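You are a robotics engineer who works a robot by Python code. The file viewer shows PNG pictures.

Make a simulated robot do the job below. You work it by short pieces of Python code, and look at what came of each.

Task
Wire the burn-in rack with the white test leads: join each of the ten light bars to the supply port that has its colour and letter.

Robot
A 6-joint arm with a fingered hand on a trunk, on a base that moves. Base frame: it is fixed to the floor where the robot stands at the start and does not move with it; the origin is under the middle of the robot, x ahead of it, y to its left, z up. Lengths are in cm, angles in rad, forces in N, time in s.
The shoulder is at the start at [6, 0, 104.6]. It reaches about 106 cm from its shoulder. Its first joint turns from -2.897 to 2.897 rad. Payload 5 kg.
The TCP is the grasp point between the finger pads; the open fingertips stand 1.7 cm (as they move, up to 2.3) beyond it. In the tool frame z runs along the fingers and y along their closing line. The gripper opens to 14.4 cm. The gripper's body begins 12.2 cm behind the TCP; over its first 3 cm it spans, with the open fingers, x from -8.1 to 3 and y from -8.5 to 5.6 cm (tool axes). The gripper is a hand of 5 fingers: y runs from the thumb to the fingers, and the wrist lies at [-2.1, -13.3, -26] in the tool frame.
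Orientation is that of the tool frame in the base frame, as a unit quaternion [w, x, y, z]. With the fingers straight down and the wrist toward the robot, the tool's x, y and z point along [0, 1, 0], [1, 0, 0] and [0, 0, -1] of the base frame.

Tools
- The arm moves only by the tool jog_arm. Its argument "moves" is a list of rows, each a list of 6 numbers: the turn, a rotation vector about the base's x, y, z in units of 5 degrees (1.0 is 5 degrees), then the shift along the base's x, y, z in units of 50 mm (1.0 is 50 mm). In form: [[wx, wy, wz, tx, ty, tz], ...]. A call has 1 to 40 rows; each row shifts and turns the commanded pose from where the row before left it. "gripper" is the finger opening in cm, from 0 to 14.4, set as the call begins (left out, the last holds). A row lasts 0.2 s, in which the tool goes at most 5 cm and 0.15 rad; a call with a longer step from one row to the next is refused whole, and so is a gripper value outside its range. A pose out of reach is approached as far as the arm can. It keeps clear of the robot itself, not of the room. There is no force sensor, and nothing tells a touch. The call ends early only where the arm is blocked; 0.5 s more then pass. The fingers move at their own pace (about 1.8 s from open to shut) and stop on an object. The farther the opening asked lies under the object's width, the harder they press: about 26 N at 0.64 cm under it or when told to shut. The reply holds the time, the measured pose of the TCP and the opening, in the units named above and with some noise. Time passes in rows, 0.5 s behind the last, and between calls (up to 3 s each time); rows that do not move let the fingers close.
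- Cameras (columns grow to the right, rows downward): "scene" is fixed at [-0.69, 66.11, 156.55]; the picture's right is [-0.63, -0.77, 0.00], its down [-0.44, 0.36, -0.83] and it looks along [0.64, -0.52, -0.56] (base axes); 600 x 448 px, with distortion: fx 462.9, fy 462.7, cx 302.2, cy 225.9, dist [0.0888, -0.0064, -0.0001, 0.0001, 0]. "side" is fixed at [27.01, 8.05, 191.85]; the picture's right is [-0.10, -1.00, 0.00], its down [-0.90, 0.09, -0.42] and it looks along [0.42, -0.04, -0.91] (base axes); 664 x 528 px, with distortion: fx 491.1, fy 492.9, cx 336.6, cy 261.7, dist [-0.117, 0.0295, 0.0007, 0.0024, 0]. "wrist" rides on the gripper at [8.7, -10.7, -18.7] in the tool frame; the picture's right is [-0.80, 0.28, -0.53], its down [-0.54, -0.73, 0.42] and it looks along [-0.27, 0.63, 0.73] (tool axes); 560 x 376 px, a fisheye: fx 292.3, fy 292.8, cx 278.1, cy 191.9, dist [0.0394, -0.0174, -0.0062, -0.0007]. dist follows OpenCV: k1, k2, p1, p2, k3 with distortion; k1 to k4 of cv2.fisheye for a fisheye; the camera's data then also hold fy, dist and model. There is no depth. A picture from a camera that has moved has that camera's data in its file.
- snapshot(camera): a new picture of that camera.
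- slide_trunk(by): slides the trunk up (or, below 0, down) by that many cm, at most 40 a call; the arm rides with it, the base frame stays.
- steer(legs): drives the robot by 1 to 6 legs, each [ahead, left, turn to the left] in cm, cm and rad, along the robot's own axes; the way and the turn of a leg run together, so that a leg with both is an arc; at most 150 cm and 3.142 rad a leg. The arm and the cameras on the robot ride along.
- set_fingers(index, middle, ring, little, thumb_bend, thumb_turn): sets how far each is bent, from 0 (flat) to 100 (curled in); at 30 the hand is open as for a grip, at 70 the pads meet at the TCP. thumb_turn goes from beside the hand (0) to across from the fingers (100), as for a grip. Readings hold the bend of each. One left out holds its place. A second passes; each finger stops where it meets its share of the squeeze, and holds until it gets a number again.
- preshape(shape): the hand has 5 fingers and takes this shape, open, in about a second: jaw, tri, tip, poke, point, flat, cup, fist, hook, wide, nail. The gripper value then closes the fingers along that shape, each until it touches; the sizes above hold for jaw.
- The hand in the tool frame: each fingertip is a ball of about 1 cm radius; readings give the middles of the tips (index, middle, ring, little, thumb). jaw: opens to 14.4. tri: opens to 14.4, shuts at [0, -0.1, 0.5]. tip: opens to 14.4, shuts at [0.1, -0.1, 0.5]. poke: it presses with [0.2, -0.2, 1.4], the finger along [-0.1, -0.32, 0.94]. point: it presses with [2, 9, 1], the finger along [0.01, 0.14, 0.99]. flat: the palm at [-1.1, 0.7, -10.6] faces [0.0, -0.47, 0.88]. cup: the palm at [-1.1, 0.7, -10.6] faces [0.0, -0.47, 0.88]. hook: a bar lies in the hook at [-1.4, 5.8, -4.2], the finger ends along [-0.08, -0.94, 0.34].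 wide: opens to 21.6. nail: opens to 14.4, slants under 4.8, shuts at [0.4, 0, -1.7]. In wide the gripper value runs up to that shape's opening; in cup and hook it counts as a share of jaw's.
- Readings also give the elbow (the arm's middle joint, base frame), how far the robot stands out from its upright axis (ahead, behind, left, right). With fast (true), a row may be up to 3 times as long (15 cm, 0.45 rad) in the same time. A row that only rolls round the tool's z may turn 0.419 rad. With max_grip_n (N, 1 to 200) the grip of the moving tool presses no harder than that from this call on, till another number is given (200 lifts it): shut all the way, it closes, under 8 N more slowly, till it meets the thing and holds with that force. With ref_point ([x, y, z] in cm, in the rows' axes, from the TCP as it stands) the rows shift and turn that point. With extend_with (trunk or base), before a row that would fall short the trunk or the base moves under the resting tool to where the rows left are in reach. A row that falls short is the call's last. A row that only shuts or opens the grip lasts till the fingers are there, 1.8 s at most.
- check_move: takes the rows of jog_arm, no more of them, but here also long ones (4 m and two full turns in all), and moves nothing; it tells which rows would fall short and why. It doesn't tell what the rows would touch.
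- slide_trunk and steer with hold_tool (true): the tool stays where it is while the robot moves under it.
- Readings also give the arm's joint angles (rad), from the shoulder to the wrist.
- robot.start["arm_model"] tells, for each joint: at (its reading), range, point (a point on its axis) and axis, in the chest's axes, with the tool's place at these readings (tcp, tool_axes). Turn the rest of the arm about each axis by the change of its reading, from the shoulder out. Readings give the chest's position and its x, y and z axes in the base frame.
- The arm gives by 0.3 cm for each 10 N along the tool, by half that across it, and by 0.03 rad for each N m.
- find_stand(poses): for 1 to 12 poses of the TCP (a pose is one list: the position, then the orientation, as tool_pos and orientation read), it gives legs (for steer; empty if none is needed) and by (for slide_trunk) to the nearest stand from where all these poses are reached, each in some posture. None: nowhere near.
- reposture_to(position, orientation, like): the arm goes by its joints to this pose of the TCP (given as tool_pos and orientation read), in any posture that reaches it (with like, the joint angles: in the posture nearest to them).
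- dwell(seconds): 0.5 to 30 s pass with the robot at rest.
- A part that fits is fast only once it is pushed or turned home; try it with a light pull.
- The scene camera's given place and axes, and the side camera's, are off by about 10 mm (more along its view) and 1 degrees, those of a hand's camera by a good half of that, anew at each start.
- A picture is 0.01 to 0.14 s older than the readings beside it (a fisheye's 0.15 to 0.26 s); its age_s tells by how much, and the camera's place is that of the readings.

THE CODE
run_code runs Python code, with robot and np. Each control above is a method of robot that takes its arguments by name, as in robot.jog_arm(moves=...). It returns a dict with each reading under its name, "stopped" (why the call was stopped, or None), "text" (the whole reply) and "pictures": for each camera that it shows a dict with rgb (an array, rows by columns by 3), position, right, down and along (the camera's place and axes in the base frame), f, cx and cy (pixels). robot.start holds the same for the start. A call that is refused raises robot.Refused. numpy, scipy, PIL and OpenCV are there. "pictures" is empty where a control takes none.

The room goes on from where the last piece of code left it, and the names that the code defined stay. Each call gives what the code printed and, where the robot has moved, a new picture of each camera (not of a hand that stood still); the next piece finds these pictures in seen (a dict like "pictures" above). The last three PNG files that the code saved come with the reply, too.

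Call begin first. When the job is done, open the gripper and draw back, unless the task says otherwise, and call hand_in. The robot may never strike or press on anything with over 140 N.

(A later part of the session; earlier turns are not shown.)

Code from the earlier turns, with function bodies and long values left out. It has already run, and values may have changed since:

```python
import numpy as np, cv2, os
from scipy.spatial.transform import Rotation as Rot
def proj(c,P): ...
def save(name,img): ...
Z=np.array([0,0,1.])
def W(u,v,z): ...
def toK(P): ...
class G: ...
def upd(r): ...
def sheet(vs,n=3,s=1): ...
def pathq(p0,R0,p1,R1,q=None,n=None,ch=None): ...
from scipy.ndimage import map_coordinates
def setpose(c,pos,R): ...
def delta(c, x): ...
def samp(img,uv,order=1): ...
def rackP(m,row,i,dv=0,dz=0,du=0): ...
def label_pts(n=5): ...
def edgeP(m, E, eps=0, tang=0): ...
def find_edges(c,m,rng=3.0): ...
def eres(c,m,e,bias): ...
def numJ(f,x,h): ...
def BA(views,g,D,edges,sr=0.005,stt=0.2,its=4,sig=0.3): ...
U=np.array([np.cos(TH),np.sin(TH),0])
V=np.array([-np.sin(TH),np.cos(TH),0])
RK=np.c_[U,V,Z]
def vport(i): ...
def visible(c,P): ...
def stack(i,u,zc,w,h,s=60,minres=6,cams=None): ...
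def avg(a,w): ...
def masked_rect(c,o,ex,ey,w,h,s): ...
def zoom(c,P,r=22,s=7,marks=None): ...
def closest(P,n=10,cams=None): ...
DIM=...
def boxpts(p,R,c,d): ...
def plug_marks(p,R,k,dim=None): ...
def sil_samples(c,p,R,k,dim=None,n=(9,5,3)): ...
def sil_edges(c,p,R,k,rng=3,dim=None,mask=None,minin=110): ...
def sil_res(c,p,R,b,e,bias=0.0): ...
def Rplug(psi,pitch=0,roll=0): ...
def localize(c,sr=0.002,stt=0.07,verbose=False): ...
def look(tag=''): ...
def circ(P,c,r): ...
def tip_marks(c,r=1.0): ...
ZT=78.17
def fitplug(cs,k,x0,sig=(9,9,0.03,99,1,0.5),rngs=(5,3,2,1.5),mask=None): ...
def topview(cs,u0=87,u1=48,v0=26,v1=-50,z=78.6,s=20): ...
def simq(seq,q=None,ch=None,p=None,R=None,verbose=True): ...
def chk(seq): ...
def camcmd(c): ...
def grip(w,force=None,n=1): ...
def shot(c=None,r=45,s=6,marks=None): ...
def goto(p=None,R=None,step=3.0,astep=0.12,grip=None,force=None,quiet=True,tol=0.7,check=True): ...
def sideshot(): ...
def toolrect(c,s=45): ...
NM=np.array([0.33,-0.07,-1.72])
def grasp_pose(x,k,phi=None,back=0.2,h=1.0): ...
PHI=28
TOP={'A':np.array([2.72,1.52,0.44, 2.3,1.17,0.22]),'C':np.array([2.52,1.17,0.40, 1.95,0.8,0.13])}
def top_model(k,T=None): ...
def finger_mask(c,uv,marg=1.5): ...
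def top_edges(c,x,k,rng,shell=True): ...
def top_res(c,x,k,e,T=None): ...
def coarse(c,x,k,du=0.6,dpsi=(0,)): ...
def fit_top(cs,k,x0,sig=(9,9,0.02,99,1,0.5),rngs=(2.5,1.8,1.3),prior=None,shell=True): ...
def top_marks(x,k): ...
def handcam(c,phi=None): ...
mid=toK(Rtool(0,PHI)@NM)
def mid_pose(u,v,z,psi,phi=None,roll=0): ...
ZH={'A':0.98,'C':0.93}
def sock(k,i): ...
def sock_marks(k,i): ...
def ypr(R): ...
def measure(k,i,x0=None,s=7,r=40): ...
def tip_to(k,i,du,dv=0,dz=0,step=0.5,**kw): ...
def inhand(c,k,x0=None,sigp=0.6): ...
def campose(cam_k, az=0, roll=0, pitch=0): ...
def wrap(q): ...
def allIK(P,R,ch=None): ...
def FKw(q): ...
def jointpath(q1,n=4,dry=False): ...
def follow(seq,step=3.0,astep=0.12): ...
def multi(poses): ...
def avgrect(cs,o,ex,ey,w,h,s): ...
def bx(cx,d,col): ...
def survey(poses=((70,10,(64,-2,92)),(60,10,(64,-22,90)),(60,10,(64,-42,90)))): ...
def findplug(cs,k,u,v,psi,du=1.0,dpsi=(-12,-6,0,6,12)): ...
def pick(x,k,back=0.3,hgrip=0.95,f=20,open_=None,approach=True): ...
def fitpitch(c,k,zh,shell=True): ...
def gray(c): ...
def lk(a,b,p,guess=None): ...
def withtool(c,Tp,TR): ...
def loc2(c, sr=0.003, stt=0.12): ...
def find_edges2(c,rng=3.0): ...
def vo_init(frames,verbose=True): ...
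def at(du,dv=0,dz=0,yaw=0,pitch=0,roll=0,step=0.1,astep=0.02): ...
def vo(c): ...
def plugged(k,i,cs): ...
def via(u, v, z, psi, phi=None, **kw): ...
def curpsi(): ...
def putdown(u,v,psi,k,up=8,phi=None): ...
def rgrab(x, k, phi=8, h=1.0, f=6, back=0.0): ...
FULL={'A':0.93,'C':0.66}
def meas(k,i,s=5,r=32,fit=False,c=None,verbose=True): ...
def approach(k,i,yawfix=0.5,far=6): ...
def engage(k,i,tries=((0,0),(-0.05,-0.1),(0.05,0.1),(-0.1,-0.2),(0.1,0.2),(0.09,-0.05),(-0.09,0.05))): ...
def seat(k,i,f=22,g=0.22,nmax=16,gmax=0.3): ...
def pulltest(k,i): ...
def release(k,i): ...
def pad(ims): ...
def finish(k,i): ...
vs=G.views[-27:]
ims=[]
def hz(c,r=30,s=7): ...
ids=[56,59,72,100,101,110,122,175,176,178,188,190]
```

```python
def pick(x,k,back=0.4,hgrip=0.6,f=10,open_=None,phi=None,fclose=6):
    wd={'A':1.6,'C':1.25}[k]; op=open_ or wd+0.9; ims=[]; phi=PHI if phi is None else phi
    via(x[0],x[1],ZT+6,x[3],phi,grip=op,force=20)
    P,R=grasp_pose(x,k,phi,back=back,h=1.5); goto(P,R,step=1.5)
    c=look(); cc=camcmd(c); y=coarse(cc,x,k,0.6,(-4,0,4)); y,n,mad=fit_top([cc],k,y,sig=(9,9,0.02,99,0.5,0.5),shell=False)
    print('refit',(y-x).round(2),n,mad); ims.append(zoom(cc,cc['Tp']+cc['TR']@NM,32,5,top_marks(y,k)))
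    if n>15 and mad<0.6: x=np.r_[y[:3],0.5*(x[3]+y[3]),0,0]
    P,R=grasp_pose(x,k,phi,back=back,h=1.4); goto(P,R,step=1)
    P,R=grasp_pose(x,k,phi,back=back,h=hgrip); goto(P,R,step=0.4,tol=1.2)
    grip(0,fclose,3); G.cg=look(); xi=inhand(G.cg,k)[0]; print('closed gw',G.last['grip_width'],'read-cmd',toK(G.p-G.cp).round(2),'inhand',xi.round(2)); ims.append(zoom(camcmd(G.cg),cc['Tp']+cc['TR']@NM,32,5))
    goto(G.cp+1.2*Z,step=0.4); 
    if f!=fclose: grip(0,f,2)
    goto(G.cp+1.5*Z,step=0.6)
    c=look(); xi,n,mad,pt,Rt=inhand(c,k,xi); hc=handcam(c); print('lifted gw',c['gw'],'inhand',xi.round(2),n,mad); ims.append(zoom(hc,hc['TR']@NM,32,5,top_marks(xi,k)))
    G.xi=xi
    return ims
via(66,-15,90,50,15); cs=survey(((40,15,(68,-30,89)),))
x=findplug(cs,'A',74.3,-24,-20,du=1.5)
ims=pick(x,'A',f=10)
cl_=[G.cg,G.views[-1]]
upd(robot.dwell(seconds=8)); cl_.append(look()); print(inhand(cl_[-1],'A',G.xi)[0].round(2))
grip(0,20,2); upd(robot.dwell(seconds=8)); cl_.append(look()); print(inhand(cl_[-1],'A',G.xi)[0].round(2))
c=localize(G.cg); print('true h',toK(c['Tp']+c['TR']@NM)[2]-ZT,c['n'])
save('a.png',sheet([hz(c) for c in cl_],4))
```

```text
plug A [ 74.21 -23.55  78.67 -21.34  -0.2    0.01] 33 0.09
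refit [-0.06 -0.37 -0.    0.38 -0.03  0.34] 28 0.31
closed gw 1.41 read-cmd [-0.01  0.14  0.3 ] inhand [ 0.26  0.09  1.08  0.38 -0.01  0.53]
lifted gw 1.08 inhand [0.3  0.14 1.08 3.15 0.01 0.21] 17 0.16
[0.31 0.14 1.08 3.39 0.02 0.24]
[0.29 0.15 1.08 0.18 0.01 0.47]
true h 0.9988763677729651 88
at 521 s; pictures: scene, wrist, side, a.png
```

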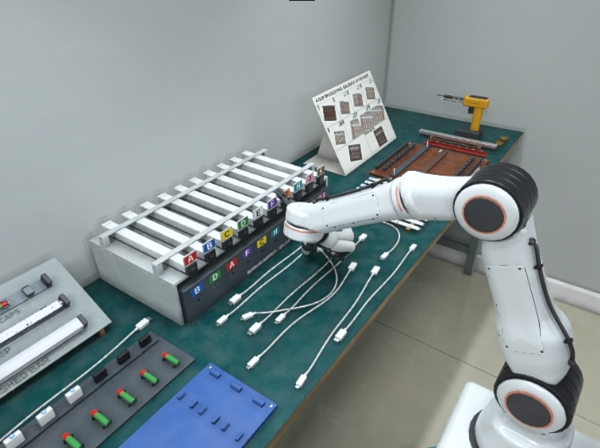

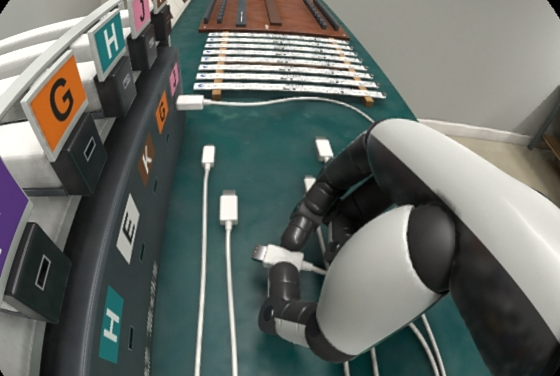

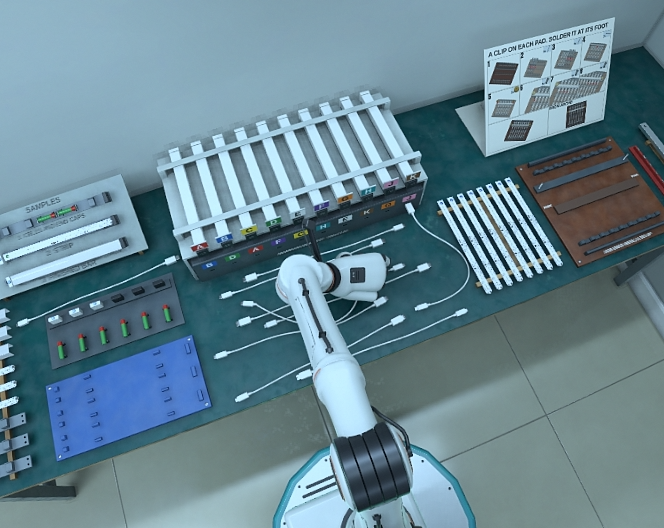

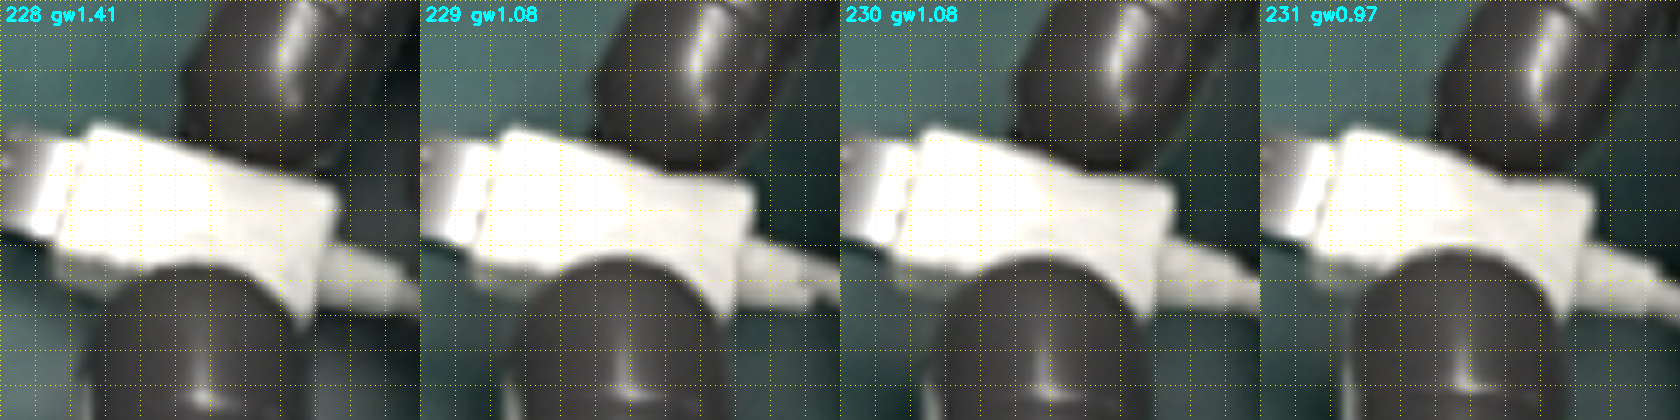

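```python
def occl(c,x,k,uv,marg=1.0):
    # pixels that may show the shell, the relief or a finger
    R=Rplug(*x[3:6]); p=W(*x[:3]); b=DIM[k]['b']; s=DIM[k]['s']; bad=finger_mask(c,uv,marg)
    for cc,dd in ((((b[0]+s[0])/2+0.05,0,0),s),((-b[0]/2-0.6,0,0),(1.1,0.6,0.6))):
        h=cv2.convexHull(proj(c,boxpts(p,R,cc,dd)).astype(np.float32))
        bad|=np.array([cv2.pointPolygonTest(h,(float(a[0]),float(a[1])),True)>-0.3 for a in uv])
    return bad
def coarse(c,x,k,du=0.6,dpsi=(0,)):
    L,Wd,H=TOP[k][:3]; best=(-1e9,x); img=c['rgb'].min(2).astype(np.float32); x=np.array(x,float)
    ins=[];outs=[];grp=[]
    for a in np.linspace(-1,1,11)*(L/2-0.15):
        for sg in (1,-1): ins.append((a,sg*(Wd/2-0.13),H)); outs.append((a,sg*(Wd/2+0.15),H)); grp.append(0)
    for b in np.linspace(-1,1,11)*(Wd/2-0.13):
        for sg in (1,-1): ins.append((sg*(L/2-0.14),b,H)); outs.append((sg*(L/2+0.17),b,H)); grp.append(1 if sg>0 else 2)
    ins=np.array(ins);outs=np.array(outs);grp=np.array(grp)
    gr=np.arange(-du,du+1e-6,0.06); A,B=np.meshgrid(gr,gr); off=np.outer(A.ravel(),U)+np.outer(B.ravel(),V)
    def S(P): uv=proj(c,P.reshape(-1,3)); return map_coordinates(img,[uv[:,1],uv[:,0]],order=1,mode='nearest').reshape(P.shape[:2])
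    for dp in dpsi:
        y=x.copy(); y[3]+=dp; R=Rplug(*y[3:6]); p0=W(*x[:3]); cc={a:b for a,b in c.items() if a!='tips'}
        w=np.where(occl(cc,y,k,proj(c,p0+outs@R.T)),0.15,1.0)*np.where(grp>0,1.5,1); w[finger_mask(c,proj(c,p0+ins@R.T),0)]=0
        p=p0+off[:,None]; a=S(p+ins@R.T); b=S(p+outs@R.T); sc=((np.clip(a-b,-40,70)+0.25*np.minimum(a,170))*w).sum(1)/w.sum(); i=np.argmax(sc)
        if sc[i]>best[0]: y[0]+=A.ravel()[i]; y[1]+=B.ravel()[i]; best=(sc[i],y)
    return best[1]
def top_model(k,T=None):
    L,Wd,H,tx,sw,sh=TOP[k] if T is None else T
    P=[];Tn=[];N=[];kind=[]
    for t in np.linspace(-1,1,15)*(L/2-0.2):
        for sg in (1,-1): P.append((t,sg*Wd/2,H));Tn.append((1,0,0));N.append((0,sg,0));kind.append(0)
    for t in np.linspace(-1,1,9)*(Wd/2-0.17):
        for sg in (1,-1): P.append((sg*L/2,t,H));Tn.append((0,1,0));N.append((sg,0,0));kind.append(1 if sg>0 else 2)
    for t in np.linspace(L/2+0.25,tx-0.25,3):
        for sg in (1,-1): P.append((t,sg*sw/2,sh));Tn.append((1,0,0));N.append((0,sg,0));kind.append(3)
    return np.array(P),np.array(Tn,float),np.array(N,float),np.array(kind)
def top_edges(c,x,k,rng,shell=True):
    P,Tn,N,kind=top_model(k); R=Rplug(*x[3:6]); Pw=W(*x[:3])+P@R.T
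    uv=proj(c,Pw); t=proj(c,Pw+0.05*Tn@R.T)-uv; t/=np.linalg.norm(t,axis=1,keepdims=True); nn=np.c_[t[:,1],-t[:,0]]
    nn*=np.sign(((proj(c,Pw+0.05*N@R.T)-uv)*nn).sum(1))[:,None]
    ss=np.arange(-rng-2.5,rng+2.51,0.25)
    f=(sum(samp(c['rgb'],uv[:,None]+ss[None,:,None]*nn[:,None]+a*t[:,None]) for a in (-0.8,-0.27,0.27,0.8))/4).min(2)
    q=proj(c,W(*x[:3])+np.array([[a,b,TOP[k][2]] for a in (-0.9,-0.45,0,0.45,0.9) for b in (-0.35,0,0.35)])@R.T); q=q[~finger_mask(c,q,0.5)]
    ctr=np.median(samp(c['rgb'],q).min(1)) if len(q) else 180
    bad=finger_mask(c,uv,2.0); oc=occl(c,x,k,uv+1.5*nn); out=[]; gs=ss[2:-2]
    for a in range(len(P)):
        if bad[a] or (kind[a]>=3 and not shell): continue
        gq=f[a,:-4]-f[a,4:]; ins=f[a,np.clip(np.arange(len(gq))-3,0,None)]; ok=np.abs(gs)<=rng
        if kind[a]<3: ok&=ins>0.72*ctr
        sc=np.where(ok,gq*np.exp(-0.5*(gs/(1.2*rng))**2),-1); i=np.argmax(sc)
        if gq[i]<18 or sc[i]<0 or abs(gs[i])>=rng or gq[i]<max(gq[max(i-1,0)],gq[min(i+1,len(gq)-1)])-2: continue
        lo,hi=max(i-4,0),min(i+5,len(gq)); ww=np.maximum(gq[lo:hi]-0.5*gq[i],0); s0=(ww*gs[lo:hi]).sum()/ww.sum()
        out.append((a,*(uv[a]+s0*nn[a]),*nn[a],min(1,gq[i]/55)**2*(0.4 if kind[a]==3 else 0.3 if oc[a] else 1)))
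    return np.array(out).reshape(-1,6)
def inhand(c,k,x0=None,sigp=0.6):
    hc=handcam(c); xp=np.r_[mid[0]+0.4,0.15,ZH[k],0,0,0]
    x=coarse(hc,xp,k,0.5,(-5,0,5)) if x0 is None else coarse(hc,np.r_[x0[:2],ZH[k],x0[3],0,0],k,0.18,(-3,0,3))
    x,n,mad=fit_top([hc],k,x,sig=(9,9,0.02,99,sigp,0.7),prior=xp,rngs=(2.0,1.6,1.3))
    R0=hc['TR']; pt=R0.T@W(*x[:3]); Rt=R0.T@Rplug(*x[3:6])
    return x,n,mad,pt,Rt
ims=[]
cands=[j for j in range(150,175) if G.views[j]['gw']<1.0]; print([(j,G.views[j]['gw']) for j in cands])
for j,k in [(100,'A'),(110,'A'),(122,'A'),(175,'A'),(188,'A'),(228,'A'),(229,'A'),(231,'A')]+[(j,'C') for j in cands if j in (162,163,164,165)][:4]:
    c=G.views[j]; x,n,mad,_,_=inhand(c,k); hc=handcam(c); print(j,x.round(2),n,mad); ims.append(zoom(hc,hc['TR']@NM+0.4*U,32,5,top_marks(x,k)))
save('a.png',sheet(ims,4))
```

```text
[(150, 0.96), (151, 0.96), (160, 0.51), (161, 0.45), (164, 0.95), (165, 0.54), (166, 0.42), (167, 0.46), (170, 0.95), (171, 0.95)]
100 [-0.12  0.14  1.08  1.22 -0.05  0.49] 35 0.3
110 [-0.1   0.12  1.08  0.93  0.03  0.34] 31 0.27
122 [-0.15  0.15  1.08  1.95 -0.07  0.26] 31 0.23
175 [-0.09  0.21  1.08  0.54 -0.02  0.54] 28 0.33
188 [-0.12  0.3   1.08  0.99  0.01  0.15] 30 0.29
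228 [-0.01  0.1   1.08  0.49 -0.01  0.45] 29 0.27
229 [0.   0.13 1.08 2.84 0.01 0.12] 31 0.34
231 [ 0.02  0.15  1.08  0.07 -0.01  0.39] 29 0.31
164 [-0.19  0.08  0.93 -0.22 -0.02  0.16] 26 0.18
165 [-0.27  0.37  0.93  3.48 -0.02  0.05] 22 0.35
at 521 s; pictures: a.png
```

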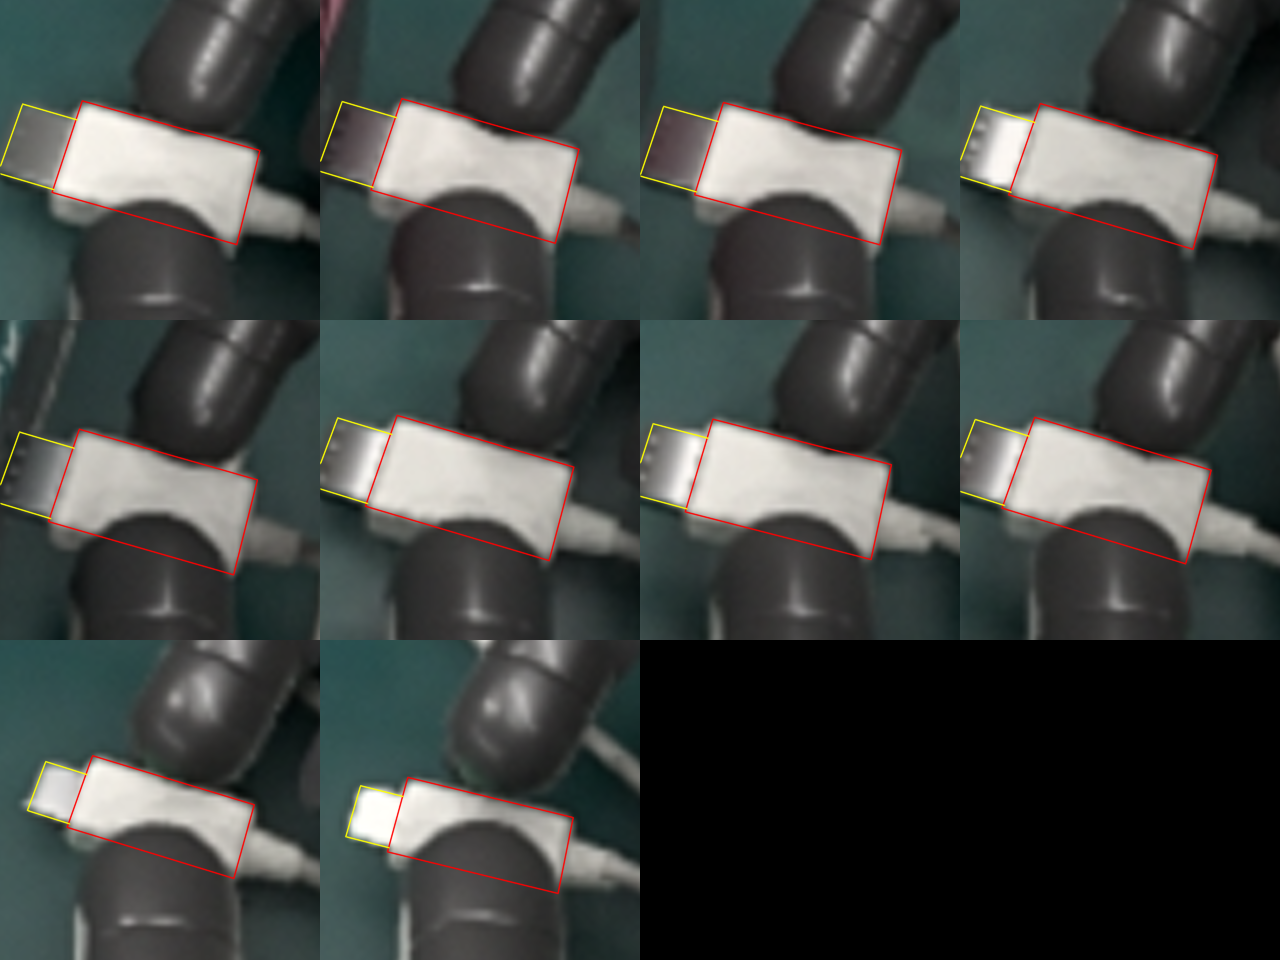

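```python
def engage(k,i,tries=((0,0),),thr=0.17):
    ims=[]
    for dv,dz in tries:
        print('try',dv,dz); at(-0.45,dv,dz)
        for du in (-0.3,-0.2,-0.12):
            at(du,dv,dz); meas(k,i); e=G.m['off'][1:]-np.array([dv,dz]); G.p0=G.p0-RK@np.r_[0,0.7*e]
            if np.abs(e).max()<0.035 and du>-0.25: break
        x0=G.m['x'].copy(); du=du-G.m['depth']
        for d in (0.07,0.16,0.25,0.33):
            at(du+d,dv,dz-(0.05 if d>0.2 else 0)); im=meas(k,i); dx=G.m['x']-x0
            tipped=abs(dx[3])>3.5 or abs(dx[1])>0.12
            if G.m['give'][0]<-0.24 or tipped or G.m['depth']>thr+0.05: break
        ims.append(im)
        if tipped: print('tipped',dx.round(2)); return False,ims
        if G.m['depth']>thr: G.p0=G.p0+dv*V+dz*Z; return True,ims
    return False,ims
ZH['A']=1.09; G.xi=inhand(G.views[-1],'A')[0]
via(75,-20,84,-8,step=1.5)
ims=[approach('A',5)]
ok,b=finish('A',5); save('a.png',sheet(pad((ims+b)[-10:]),5))
```

```text
inhand [-0.03  0.23  1.09  2.9   0.    0.18] 31 0.29 gw 0.95
vo 117 off [-0.15  0.16  0.01] [-0.24 -0.25 -0.01]
 cmd [-0.5 -0.   0. ] give [ 0.02 -0.03  0.02] 117 | hand [0.03 0.21 0.77] 31 | tip [-0.58  0.03  0.04]
try 0 0
 cmd [-0.3 -0.   0. ] give [0.04 0.1  0.04] 112 | hand [0.03 0.21 0.71] 31 | tip [-0.27  0.11  0.03]
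 cmd [-0.2  0.   0. ] give [0.07 0.17 0.06] 115 | hand [0.03 0.21 0.68] 31 | tip [-0.14  0.1   0.02]
 cmd [-0.12  0.    0.  ] give [0.07 0.13 0.06] 111 | hand [0.03 0.2  1.  ] 31 | tip [-0.06 -0.01  0.01]
 cmd [0.01 0.   0.  ] give [0.07 0.16 0.07] 101 | hand [ 0.04  0.2  -0.04] 30 | tip [ 0.08 -0.02  0.01]
 cmd [0.1 0.  0. ] give [0.09 0.09 0.07] 107 | hand [0.01 0.2  1.36] 31 | tip [ 0.16 -0.02  0.02]
 cmd [ 0.19  0.   -0.05] give [0.   0.06 0.12] 99 | hand [0.01 0.2  1.81] 31 | tip [ 0.16 -0.04  0.02]
 cmd [ 0.27 -0.   -0.05] give [0.03 0.02 0.15] 101 | hand [-0.04  0.2   3.57] 29 | tip [ 0.22 -0.01  0.04]
 cmd [ 0.52  0.01 -0.11] give [-0.1  -0.01  0.11] 100 | hand [-0.    0.16  4.36] 29 | tip [ 0.38 -0.04 -0.05]
 cmd [ 0.65 -0.   -0.17] give [-0.22  0.01  0.14] 85 | hand [0.   0.15 4.04] 27 | tip [ 0.38 -0.06 -0.08]
 cmd [ 0.67  0.   -0.29] give [-0.17  0.01  0.21] 99 | hand [-0.02  0.12  4.58] 25 | tip [ 0.42 -0.06 -0.13]
 cmd [ 0.75  0.01 -0.16] give [-0.27  0.02  0.07] 102 | hand [-0.    0.13  3.91] 24 | tip [ 0.43 -0.07 -0.13]
 cmd [ 0.76  0.09 -0.25] give [-0.25 -0.09  0.21] 94 | hand [0.   0.14 4.33] 27 | tip [ 0.47 -0.06 -0.09]
 cmd [ 0.81 -0.08 -0.24] give [-0.22  0.05  0.17] 96 | hand [-0.01  0.14  4.81] 25 | tip [ 0.53 -0.07 -0.12]
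 cmd [ 0.81 -0.02 -0.2 ] give [-0.21 -0.03  0.09] 97 | hand [-0.01  0.14  4.65] 27 | tip [ 0.55 -0.09 -0.15]
 cmd [ 0.85 -0.02 -0.33] give [-0.25 -0.    0.26] 98 | hand [0.   0.14 4.59] 26 | tip [ 0.55 -0.07 -0.13]
 cmd [ 0.86 -0.01 -0.15] give [-0.12 -0.04  0.16] 90 | hand [0.02 0.18 5.12] 22 | tip [ 0.7  -0.04 -0.05]
 cmd [ 0.95 -0.03 -0.16] give [-0.22  0.02  0.17] 93 | hand [0.03 0.17 4.66] 24 | tip [ 0.72 -0.02 -0.05]
 cmd [ 0.98 -0.   -0.28] give [-0.11  0.03  0.24] 92 | hand [0.02 0.15 4.22] 23 | tip [ 0.84 -0.03 -0.08]
 cmd [ 1.08  0.01 -0.18] give [-0.2   0.04  0.13] 83 | hand [0.03 0.11 4.86] 22 | tip [ 0.86 -0.01 -0.1 ]
 cmd [ 1.13  0.02 -0.31] give [-0.2   0.04  0.28] 85 | hand [0.04 0.15 2.16] 27 | tip [ 0.92 -0.08 -0.08]
 cmd [ 1.14  0.03 -0.18] give [-0.21  0.02  0.14] 84 | hand [0.03 0.16 1.93] 28 | tip [ 0.92 -0.08 -0.09]
 cmd [ 0.71  0.05 -0.07] give [0.16 0.05 0.09] 91 | hand [0.11 0.16 1.85] 25 | tip [ 0.93 -0.03 -0.03]
pull: depth 0.92 -> 0.93 give 0.16
 cmd [ 1.08  0.05 -0.19] give [-0.19  0.03  0.19] 92 | hand [0.09 0.17 2.09] 26 | tip [ 0.94 -0.04 -0.05]
plugged A 5 centre-to-face 1.376 [ 0.02  0.   -0.    1.12  1.1   0.38] 48 0.14
RESULT A 5 True
at 553 s; pictures: scene, wrist, side, a.png
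```

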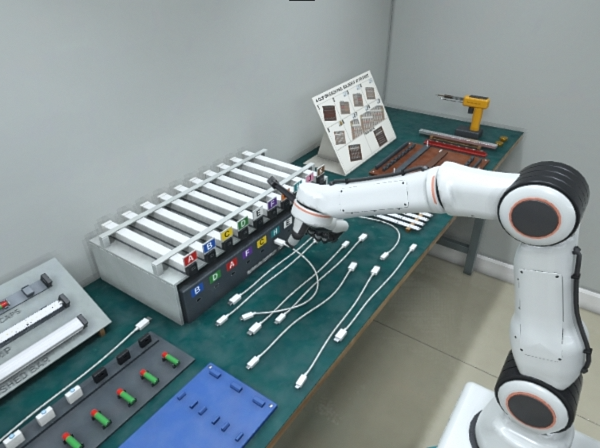

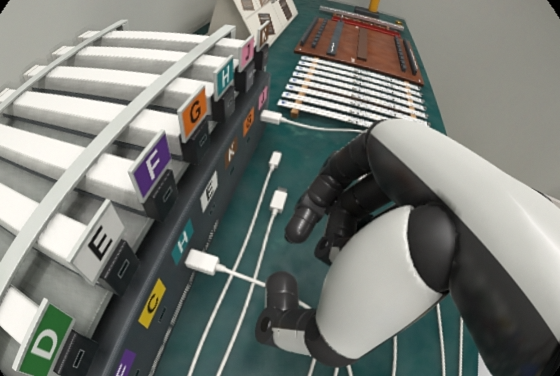

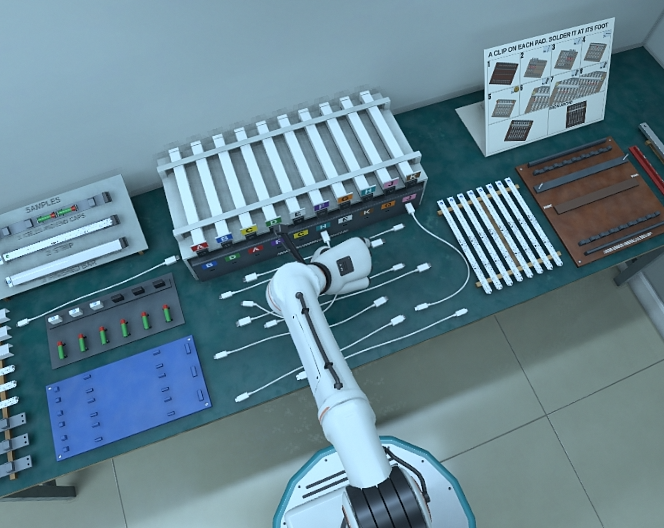

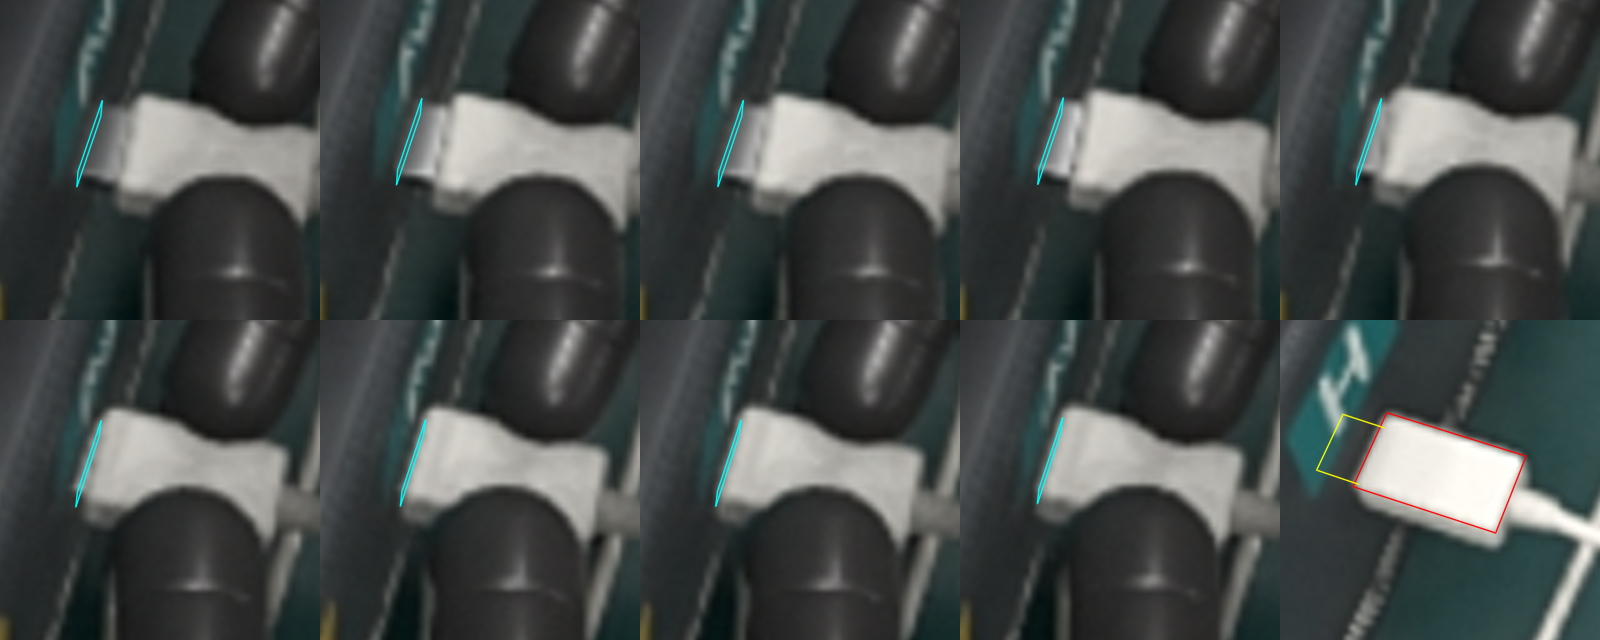

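```python
def seat(k,i,f=22,g=0.22,nmax=20,gmax=0.3):
    grip(0,f,2); ims=[]; stuck=0; last=G.m['depth']; stuck0=0; act=None
    pat=[(0,0,0),(0,-0.1,0),(0,0.08,0),(0.08,-0.05,0),(-0.08,0,0),(0,-0.1,3),(0,0.1,-3)]
    for it in range(nmax):
        if act is None or pat[stuck0%7][2]==0: act=toK(G.cp-G.p0)+G.m['give']
        stuck0=stuck; w=pat[stuck%7]; gg=min(gmax,g+0.02*stuck); ya=np.clip(G.m['xw'][3],-4,4)
        dv=np.clip(0.6*act[1]+0.025*ya,-0.2,0.2)
        at(act[0]+gg,dv+w[0],np.clip(0.5*act[2],-0.15,0.1)-0.75*gg+w[1]-0.008*ya,pitch=w[2]); im=meas(k,i,verbose=G.verb); d=G.m['depth']
        stuck=stuck+1 if d<last+0.04 else 0; last=max(last,d); G.log.append(round(d,2))
        if it%4==0: ims.append(im)
        if G.m['n']<10 or abs(G.m['x'][3])>10: print('grip changed'); return False,ims+[im]
        if d>FULL[k]-0.04 and stuck>=1 and G.m['give'][0]<-0.13: return True,ims+[im]
    return False,ims+[im]
def release(k,i):
    grip({'A':1.9,'C':1.6}[k],12,2); goto(G.cp+1.6*Z-0.5*U,step=0.5); goto(G.cp+2.5*Z-6*U,step=1.5,grip=2.4,force=20)
    c=localize(look()); y=plugged(k,i,[c]); G.done.add((k,i)); return zoom(c,W(*y[:3]),32,5,top_marks(y,k))
def finish(k,i,tries=((0,0),)):
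    G.log=[]; ok,ims=engage(k,i,tries)
    if ok:
        ok,b=seat(k,i); ims+=b; print('depths',[float(a) for a in G.log])
    if ok:
        ok,im=pulltest(k,i); ims.append(im)
    if ok: ims.append(release(k,i))
    print('RESULT',k,i,ok); return ok,ims
G.verb=False
via(68,-28,92,30,15); cs=survey(((55,10,(64,-44,90)),))
x=findplug(cs,'A',67.8,-38.2,-88)
ims=[rgrab(x,'A',f=8,h=0.8)]
via(70,-39,82,120,8,step=1.5); via(72.5,-39,81,145,8,step=1.5); putdown(72.5,-39,145,'A',7,phi=8)
via(66,-44,89,50,10); cs=[localize(look())]
x=findplug(cs,'A',72.5,-39,-35,du=1.5); print(x)
save('b.png',topview(cs,v0=-10,v1=-55,s=14))
```

```text
plug A [ 67.77 -38.14  78.67 -88.76   0.08  -0.07] 45 0.13
refit [-0.02 -0.14 -0.   -0.46  0.12 -0.27] 42 0.25
gw 0.95 tips [ 0.41  1.32 -1.68  0.32 -1.87 -1.83] read-cmd [-0.036  0.189 -0.001]
Traceback (most recent call last):
  File "code75", line 29, in <module>
    via(70,-39,82,120,8,step=1.5); via(72.5,-39,81,145,8,step=1.5); putdown(72.5,-39,145,'A',7,phi=8)
                                                                    ~~~~~~~^^^^^^^^^^^^^^^^^^^^^^^^^^
  File "code65", line 5, in putdown
    via(u,v,ZT+1.3,psi,phi,step=1); grip({'A':2.7,'C':2.4}[k],20,3); goto(G.cp+2*Z,step=1); goto(G.cp+(up-2)*Z,step=2)
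                                                                                            ~~~~^^^^^^^^^^^^^^^^^^^^^^
  File "code27", line 7, in goto
    raise RuntimeError('path bad E=%.2f margin=%.2f q6min=%.2f q_end=%s'%(E,m,np.abs(Q[:,5]).min(),Q[-1]))
RuntimeError: path bad E=0.11 margin=0.17 q6min=2.27 q_end=[ 0.749  1.148  0.     0.205 -0.298  2.483 -2.414]
at 572 s; pictures: scene, wrist, side
```

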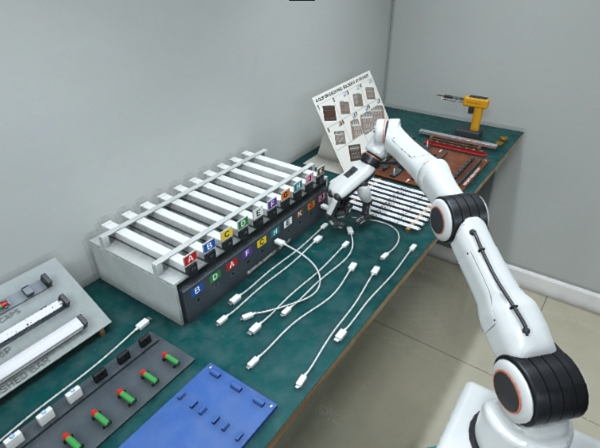

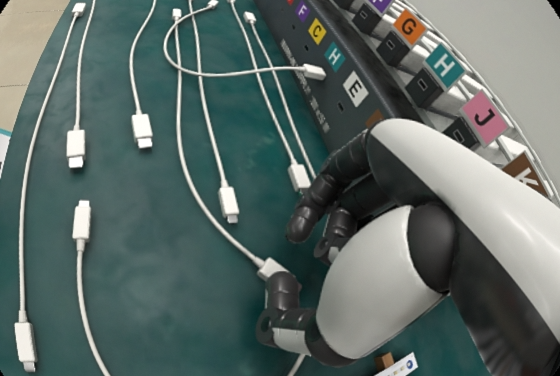

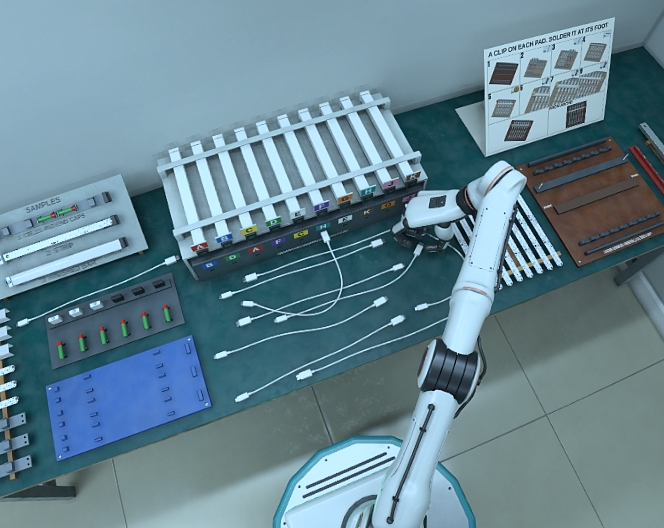

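```python
HS=np.array([(0.4,2.0,-1.6,0.95),(0.5,4.5,-2.0,1.0),(0.8,6.7,-5,1.1),(0.9,5.9,-8,1.1),(1,5,-11,1.4),(0.3,-2.1,-1.8,1.05),(0.3,-5.4,-2.7,1.15),(0.3,-6.5,-7.5,1.6),(1,-5.5,-11,2.2),
(-1.4,4.3,-4.6,1.1),(-1.3,0.6,-4.4,1),(-3.8,3.8,-5.5,1.1),(-3.6,0.3,-5.4,1),(-6,2.8,-6.7,1.1),(-6.8,2,-11.5,1.4),(-2,0,-13,3.5),(-5.5,-3,-14.5,2.5),(-2,-5,-16,3.3),(-2,-9,-20.5,3.5),(-2.1,-13.3,-26,5),(9.7,-11,-19.4,2.1)])
def boxd(P,lo,hi): return np.linalg.norm(np.maximum(np.maximum(lo-P,P-hi),0),axis=1)
def clearance(p,R,skip=None):
    P=toK(p+HS[:,:3]@R.T); r=HS[:,3]; out={'rack':(boxd(P,np.array([84,-47.3,70]),np.array([115,18,96.3]))-r).min()}
    for k,i in G.done:
        if (k,i)==skip: continue
        s=sock(k,i); w={'A':0.8,'C':0.63}[k]; out[k+str(i)]=(boxd(P,s-[3.0,w,0.43],s+[0,w,0.43])-r).min()
    n=min(out,key=out.get); return out[n],n
_goto=goto
G.skip=None
def goto(p=None,R=None,**kw):
    p1=G.cp.copy() if p is None else np.array(p,float); R1=G.cR if R is None else R
    if kw.get('check',True) and G.last['shape']=='nail':
        rv=Rot.from_matrix(R1@G.cR.T).as_rotvec(); c0=clearance(G.cp,G.cR,G.skip)[0]
        for t in np.linspace(0,1,13)[1:]:
            d,nm=clearance(G.cp+(p1-G.cp)*t,Rot.from_rotvec(rv*t).as_matrix()@G.cR,G.skip)
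            if d<min(c0-0.05,0.3 if nm=='rack' else -0.35): raise RuntimeError('clearance %.2f to %s at t=%.2f'%(d,nm,t))
    return _goto(p,R,**kw)
print(clearance(G.cp,G.cR))
goto(G.cp+3*Z-4*U); via(66,-44,89,50,10); cs=[localize(look())]
x=findplug(cs,'A',72.5,-39,-35,du=1.5)
save('b.png',topview(cs,v0=-10,v1=-55,s=14))
ims=pick(x,'A',f=15); save('a.png',sheet(ims,3))
```

```text
(np.float64(1.1736277660914993), 'A9')
plug A [ 72.7  -39.19  78.67 -47.87   0.19   0.02] 48 0.1
refit [ 0.21 -0.07 -0.   -1.34  0.01  0.4 ] 28 0.45
closed gw 1.43 read-cmd [ 0.06 -0.01  0.31] inhand [-0.07  0.12  1.09 -2.44 -0.01  0.69]
lifted gw 1.03 inhand [-0.09  0.12  1.09  0.85  0.01  0.41] 27 0.3
at 588 s; pictures: scene, wrist, side, b.png, a.png
```

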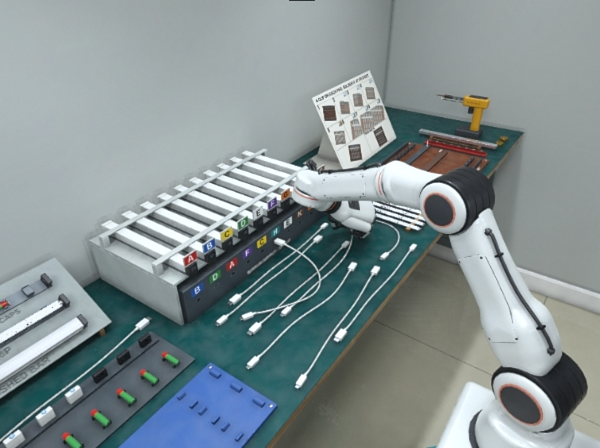

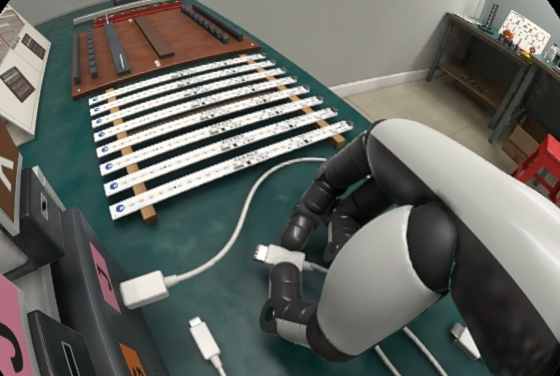

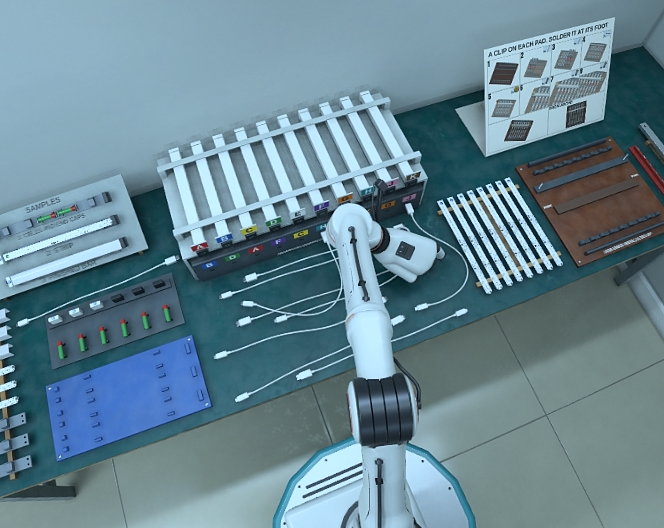

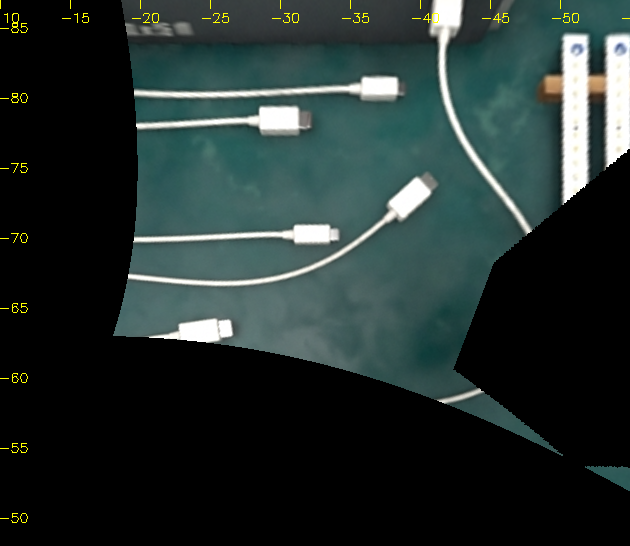

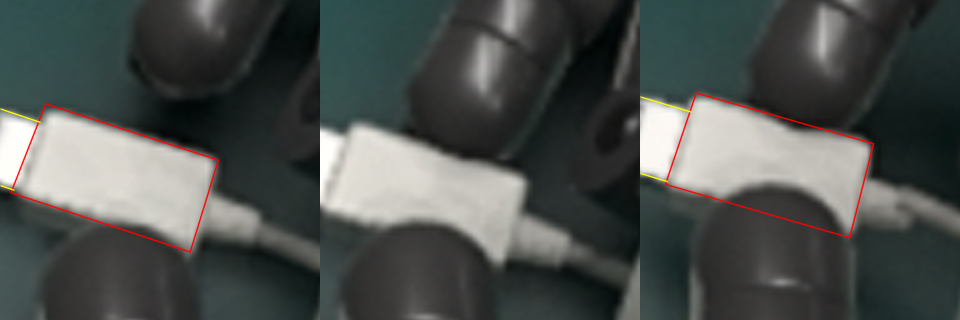

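```python
import inspect
via(75,-28,84,-10,step=1.5)
ims=[approach('A',6)]
sheet(ims) if False else None
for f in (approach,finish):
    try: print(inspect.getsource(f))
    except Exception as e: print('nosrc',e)
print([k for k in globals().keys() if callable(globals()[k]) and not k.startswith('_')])
```

```text
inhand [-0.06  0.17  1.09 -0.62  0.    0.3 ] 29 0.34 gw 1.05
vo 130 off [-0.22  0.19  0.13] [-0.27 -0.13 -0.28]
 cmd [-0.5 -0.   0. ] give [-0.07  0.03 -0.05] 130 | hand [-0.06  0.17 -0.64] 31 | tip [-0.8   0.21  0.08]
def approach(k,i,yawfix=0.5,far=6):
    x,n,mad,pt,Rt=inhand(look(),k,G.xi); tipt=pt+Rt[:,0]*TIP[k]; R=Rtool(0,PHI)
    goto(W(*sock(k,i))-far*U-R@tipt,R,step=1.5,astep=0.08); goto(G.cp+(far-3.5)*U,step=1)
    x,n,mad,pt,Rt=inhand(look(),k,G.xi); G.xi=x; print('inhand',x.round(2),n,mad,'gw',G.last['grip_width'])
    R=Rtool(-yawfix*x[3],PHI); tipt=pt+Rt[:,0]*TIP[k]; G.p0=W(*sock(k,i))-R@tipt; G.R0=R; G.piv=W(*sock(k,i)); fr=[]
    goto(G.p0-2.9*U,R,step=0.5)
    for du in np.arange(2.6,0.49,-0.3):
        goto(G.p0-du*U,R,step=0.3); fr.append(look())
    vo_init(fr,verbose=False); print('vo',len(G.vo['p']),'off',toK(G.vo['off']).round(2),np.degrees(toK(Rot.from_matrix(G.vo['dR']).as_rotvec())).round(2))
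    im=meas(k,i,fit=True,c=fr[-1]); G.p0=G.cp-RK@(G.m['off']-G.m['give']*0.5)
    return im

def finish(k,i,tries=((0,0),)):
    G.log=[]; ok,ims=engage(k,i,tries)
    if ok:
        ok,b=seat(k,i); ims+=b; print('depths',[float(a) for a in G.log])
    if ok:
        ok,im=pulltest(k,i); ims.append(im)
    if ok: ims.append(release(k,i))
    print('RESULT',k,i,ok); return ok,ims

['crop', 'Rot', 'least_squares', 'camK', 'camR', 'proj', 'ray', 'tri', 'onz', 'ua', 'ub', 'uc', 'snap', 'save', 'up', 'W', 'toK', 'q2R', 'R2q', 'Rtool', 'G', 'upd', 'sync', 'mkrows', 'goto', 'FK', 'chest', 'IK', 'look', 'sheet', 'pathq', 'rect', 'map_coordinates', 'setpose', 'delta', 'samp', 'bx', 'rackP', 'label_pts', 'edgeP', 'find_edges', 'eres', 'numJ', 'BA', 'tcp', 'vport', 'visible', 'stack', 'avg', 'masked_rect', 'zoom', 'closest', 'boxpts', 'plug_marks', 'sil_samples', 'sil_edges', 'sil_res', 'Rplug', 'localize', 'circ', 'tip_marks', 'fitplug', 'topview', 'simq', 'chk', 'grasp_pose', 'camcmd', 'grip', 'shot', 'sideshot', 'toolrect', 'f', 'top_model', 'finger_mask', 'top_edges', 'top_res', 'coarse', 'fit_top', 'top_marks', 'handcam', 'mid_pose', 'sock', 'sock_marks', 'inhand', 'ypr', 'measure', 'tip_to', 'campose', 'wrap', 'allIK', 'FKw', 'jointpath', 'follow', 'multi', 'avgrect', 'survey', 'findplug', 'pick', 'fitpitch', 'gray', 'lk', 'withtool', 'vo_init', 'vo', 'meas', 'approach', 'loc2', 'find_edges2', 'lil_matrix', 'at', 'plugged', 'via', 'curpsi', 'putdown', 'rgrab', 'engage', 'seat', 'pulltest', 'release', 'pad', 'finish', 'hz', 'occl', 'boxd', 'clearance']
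at 598 s; pictures: scene, wrist, side
```

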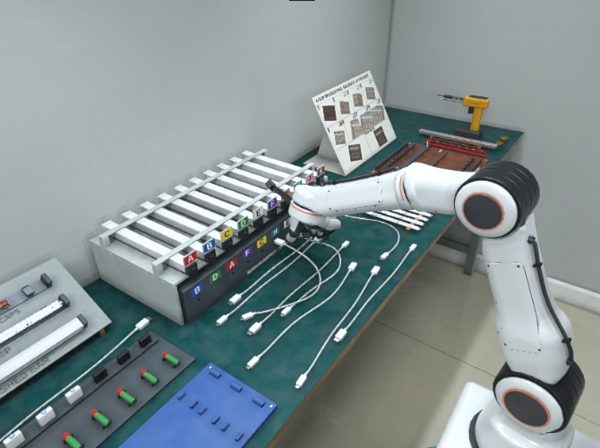

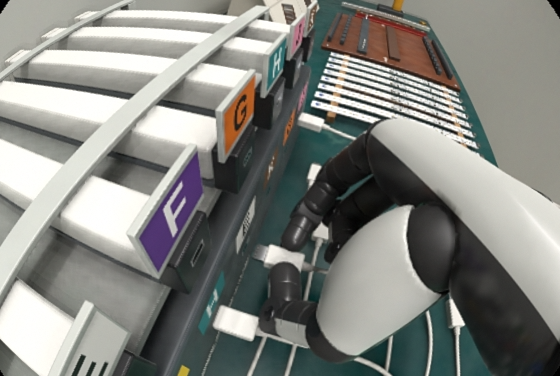

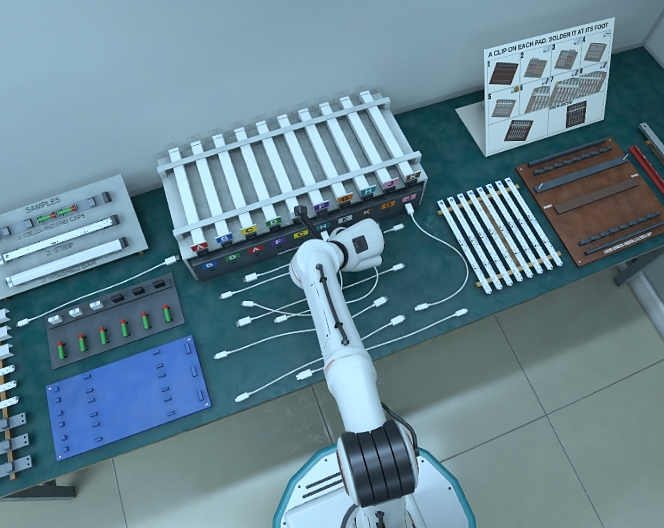

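```python
G.verb=False
ok,b=finish('A',6)
save('a.png',sheet(pad(ims+b),4))
```

```text
try 0 0
 cmd [-0.3 -0.   0. ] give [ 0.05  0.   -0.09] 121 | hand [-0.05  0.19 -0.26] 32 | tip [-0.2   0.03 -0.06]
 cmd [-0.2  0.   0. ] give [ 0.02  0.02 -0.05] 119 | hand [-0.06  0.15 -0.96] 30 | tip [-0.15 -0.04  0.03]
 cmd [-0.12  0.    0.  ] give [-0.   -0.01  0.01] 110 | hand [-0.06  0.16 -1.34] 31 | tip [-0.09 -0.05  0.07]
 cmd [ 0.04 -0.    0.  ] give [-0.05 -0.    0.01] 110 | hand [-0.06  0.16 -1.04] 31 | tip [0.02 0.   0.02]
 cmd [0.13 0.   0.  ] give [-0.02 -0.03 -0.03] 107 | hand [-0.08  0.15 -0.62] 30 | tip [ 0.13 -0.01 -0.02]
 cmd [ 0.22  0.   -0.05] give [-0.06 -0.    0.05] 103 | hand [-0.06  0.16 -1.32] 28 | tip [ 0.19 -0.01  0.01]
 cmd [ 0.3  -0.   -0.05] give [-0.07 -0.02  0.01] 96 | hand [-0.09  0.16 -1.16] 31 | tip [ 0.23 -0.02 -0.02]
depths [0.24, 0.34, 0.27, 0.39, 0.42, 0.45, 0.47, 0.49, 0.51, 0.53, 0.7, 0.91, 0.7, 0.69, 0.71, 0.73, 0.74, 0.73, 0.93]
 cmd [ 0.63 -0.14 -0.16] give [0.23 0.09 0.06] 83 | hand [-0.12  0.23 -3.2 ] 18 | tip [ 0.82 -0.07 -0.09]
pull: depth 0.93 -> 0.82 give 0.23
 cmd [ 1.   -0.14 -0.28] give [-0.1   0.04  0.11] 71 | hand [-0.15  0.22 -3.19] 19 | tip [ 0.83 -0.12 -0.16]
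RESULT A 6 False
at 622 s; pictures: scene, wrist, side, a.png
```

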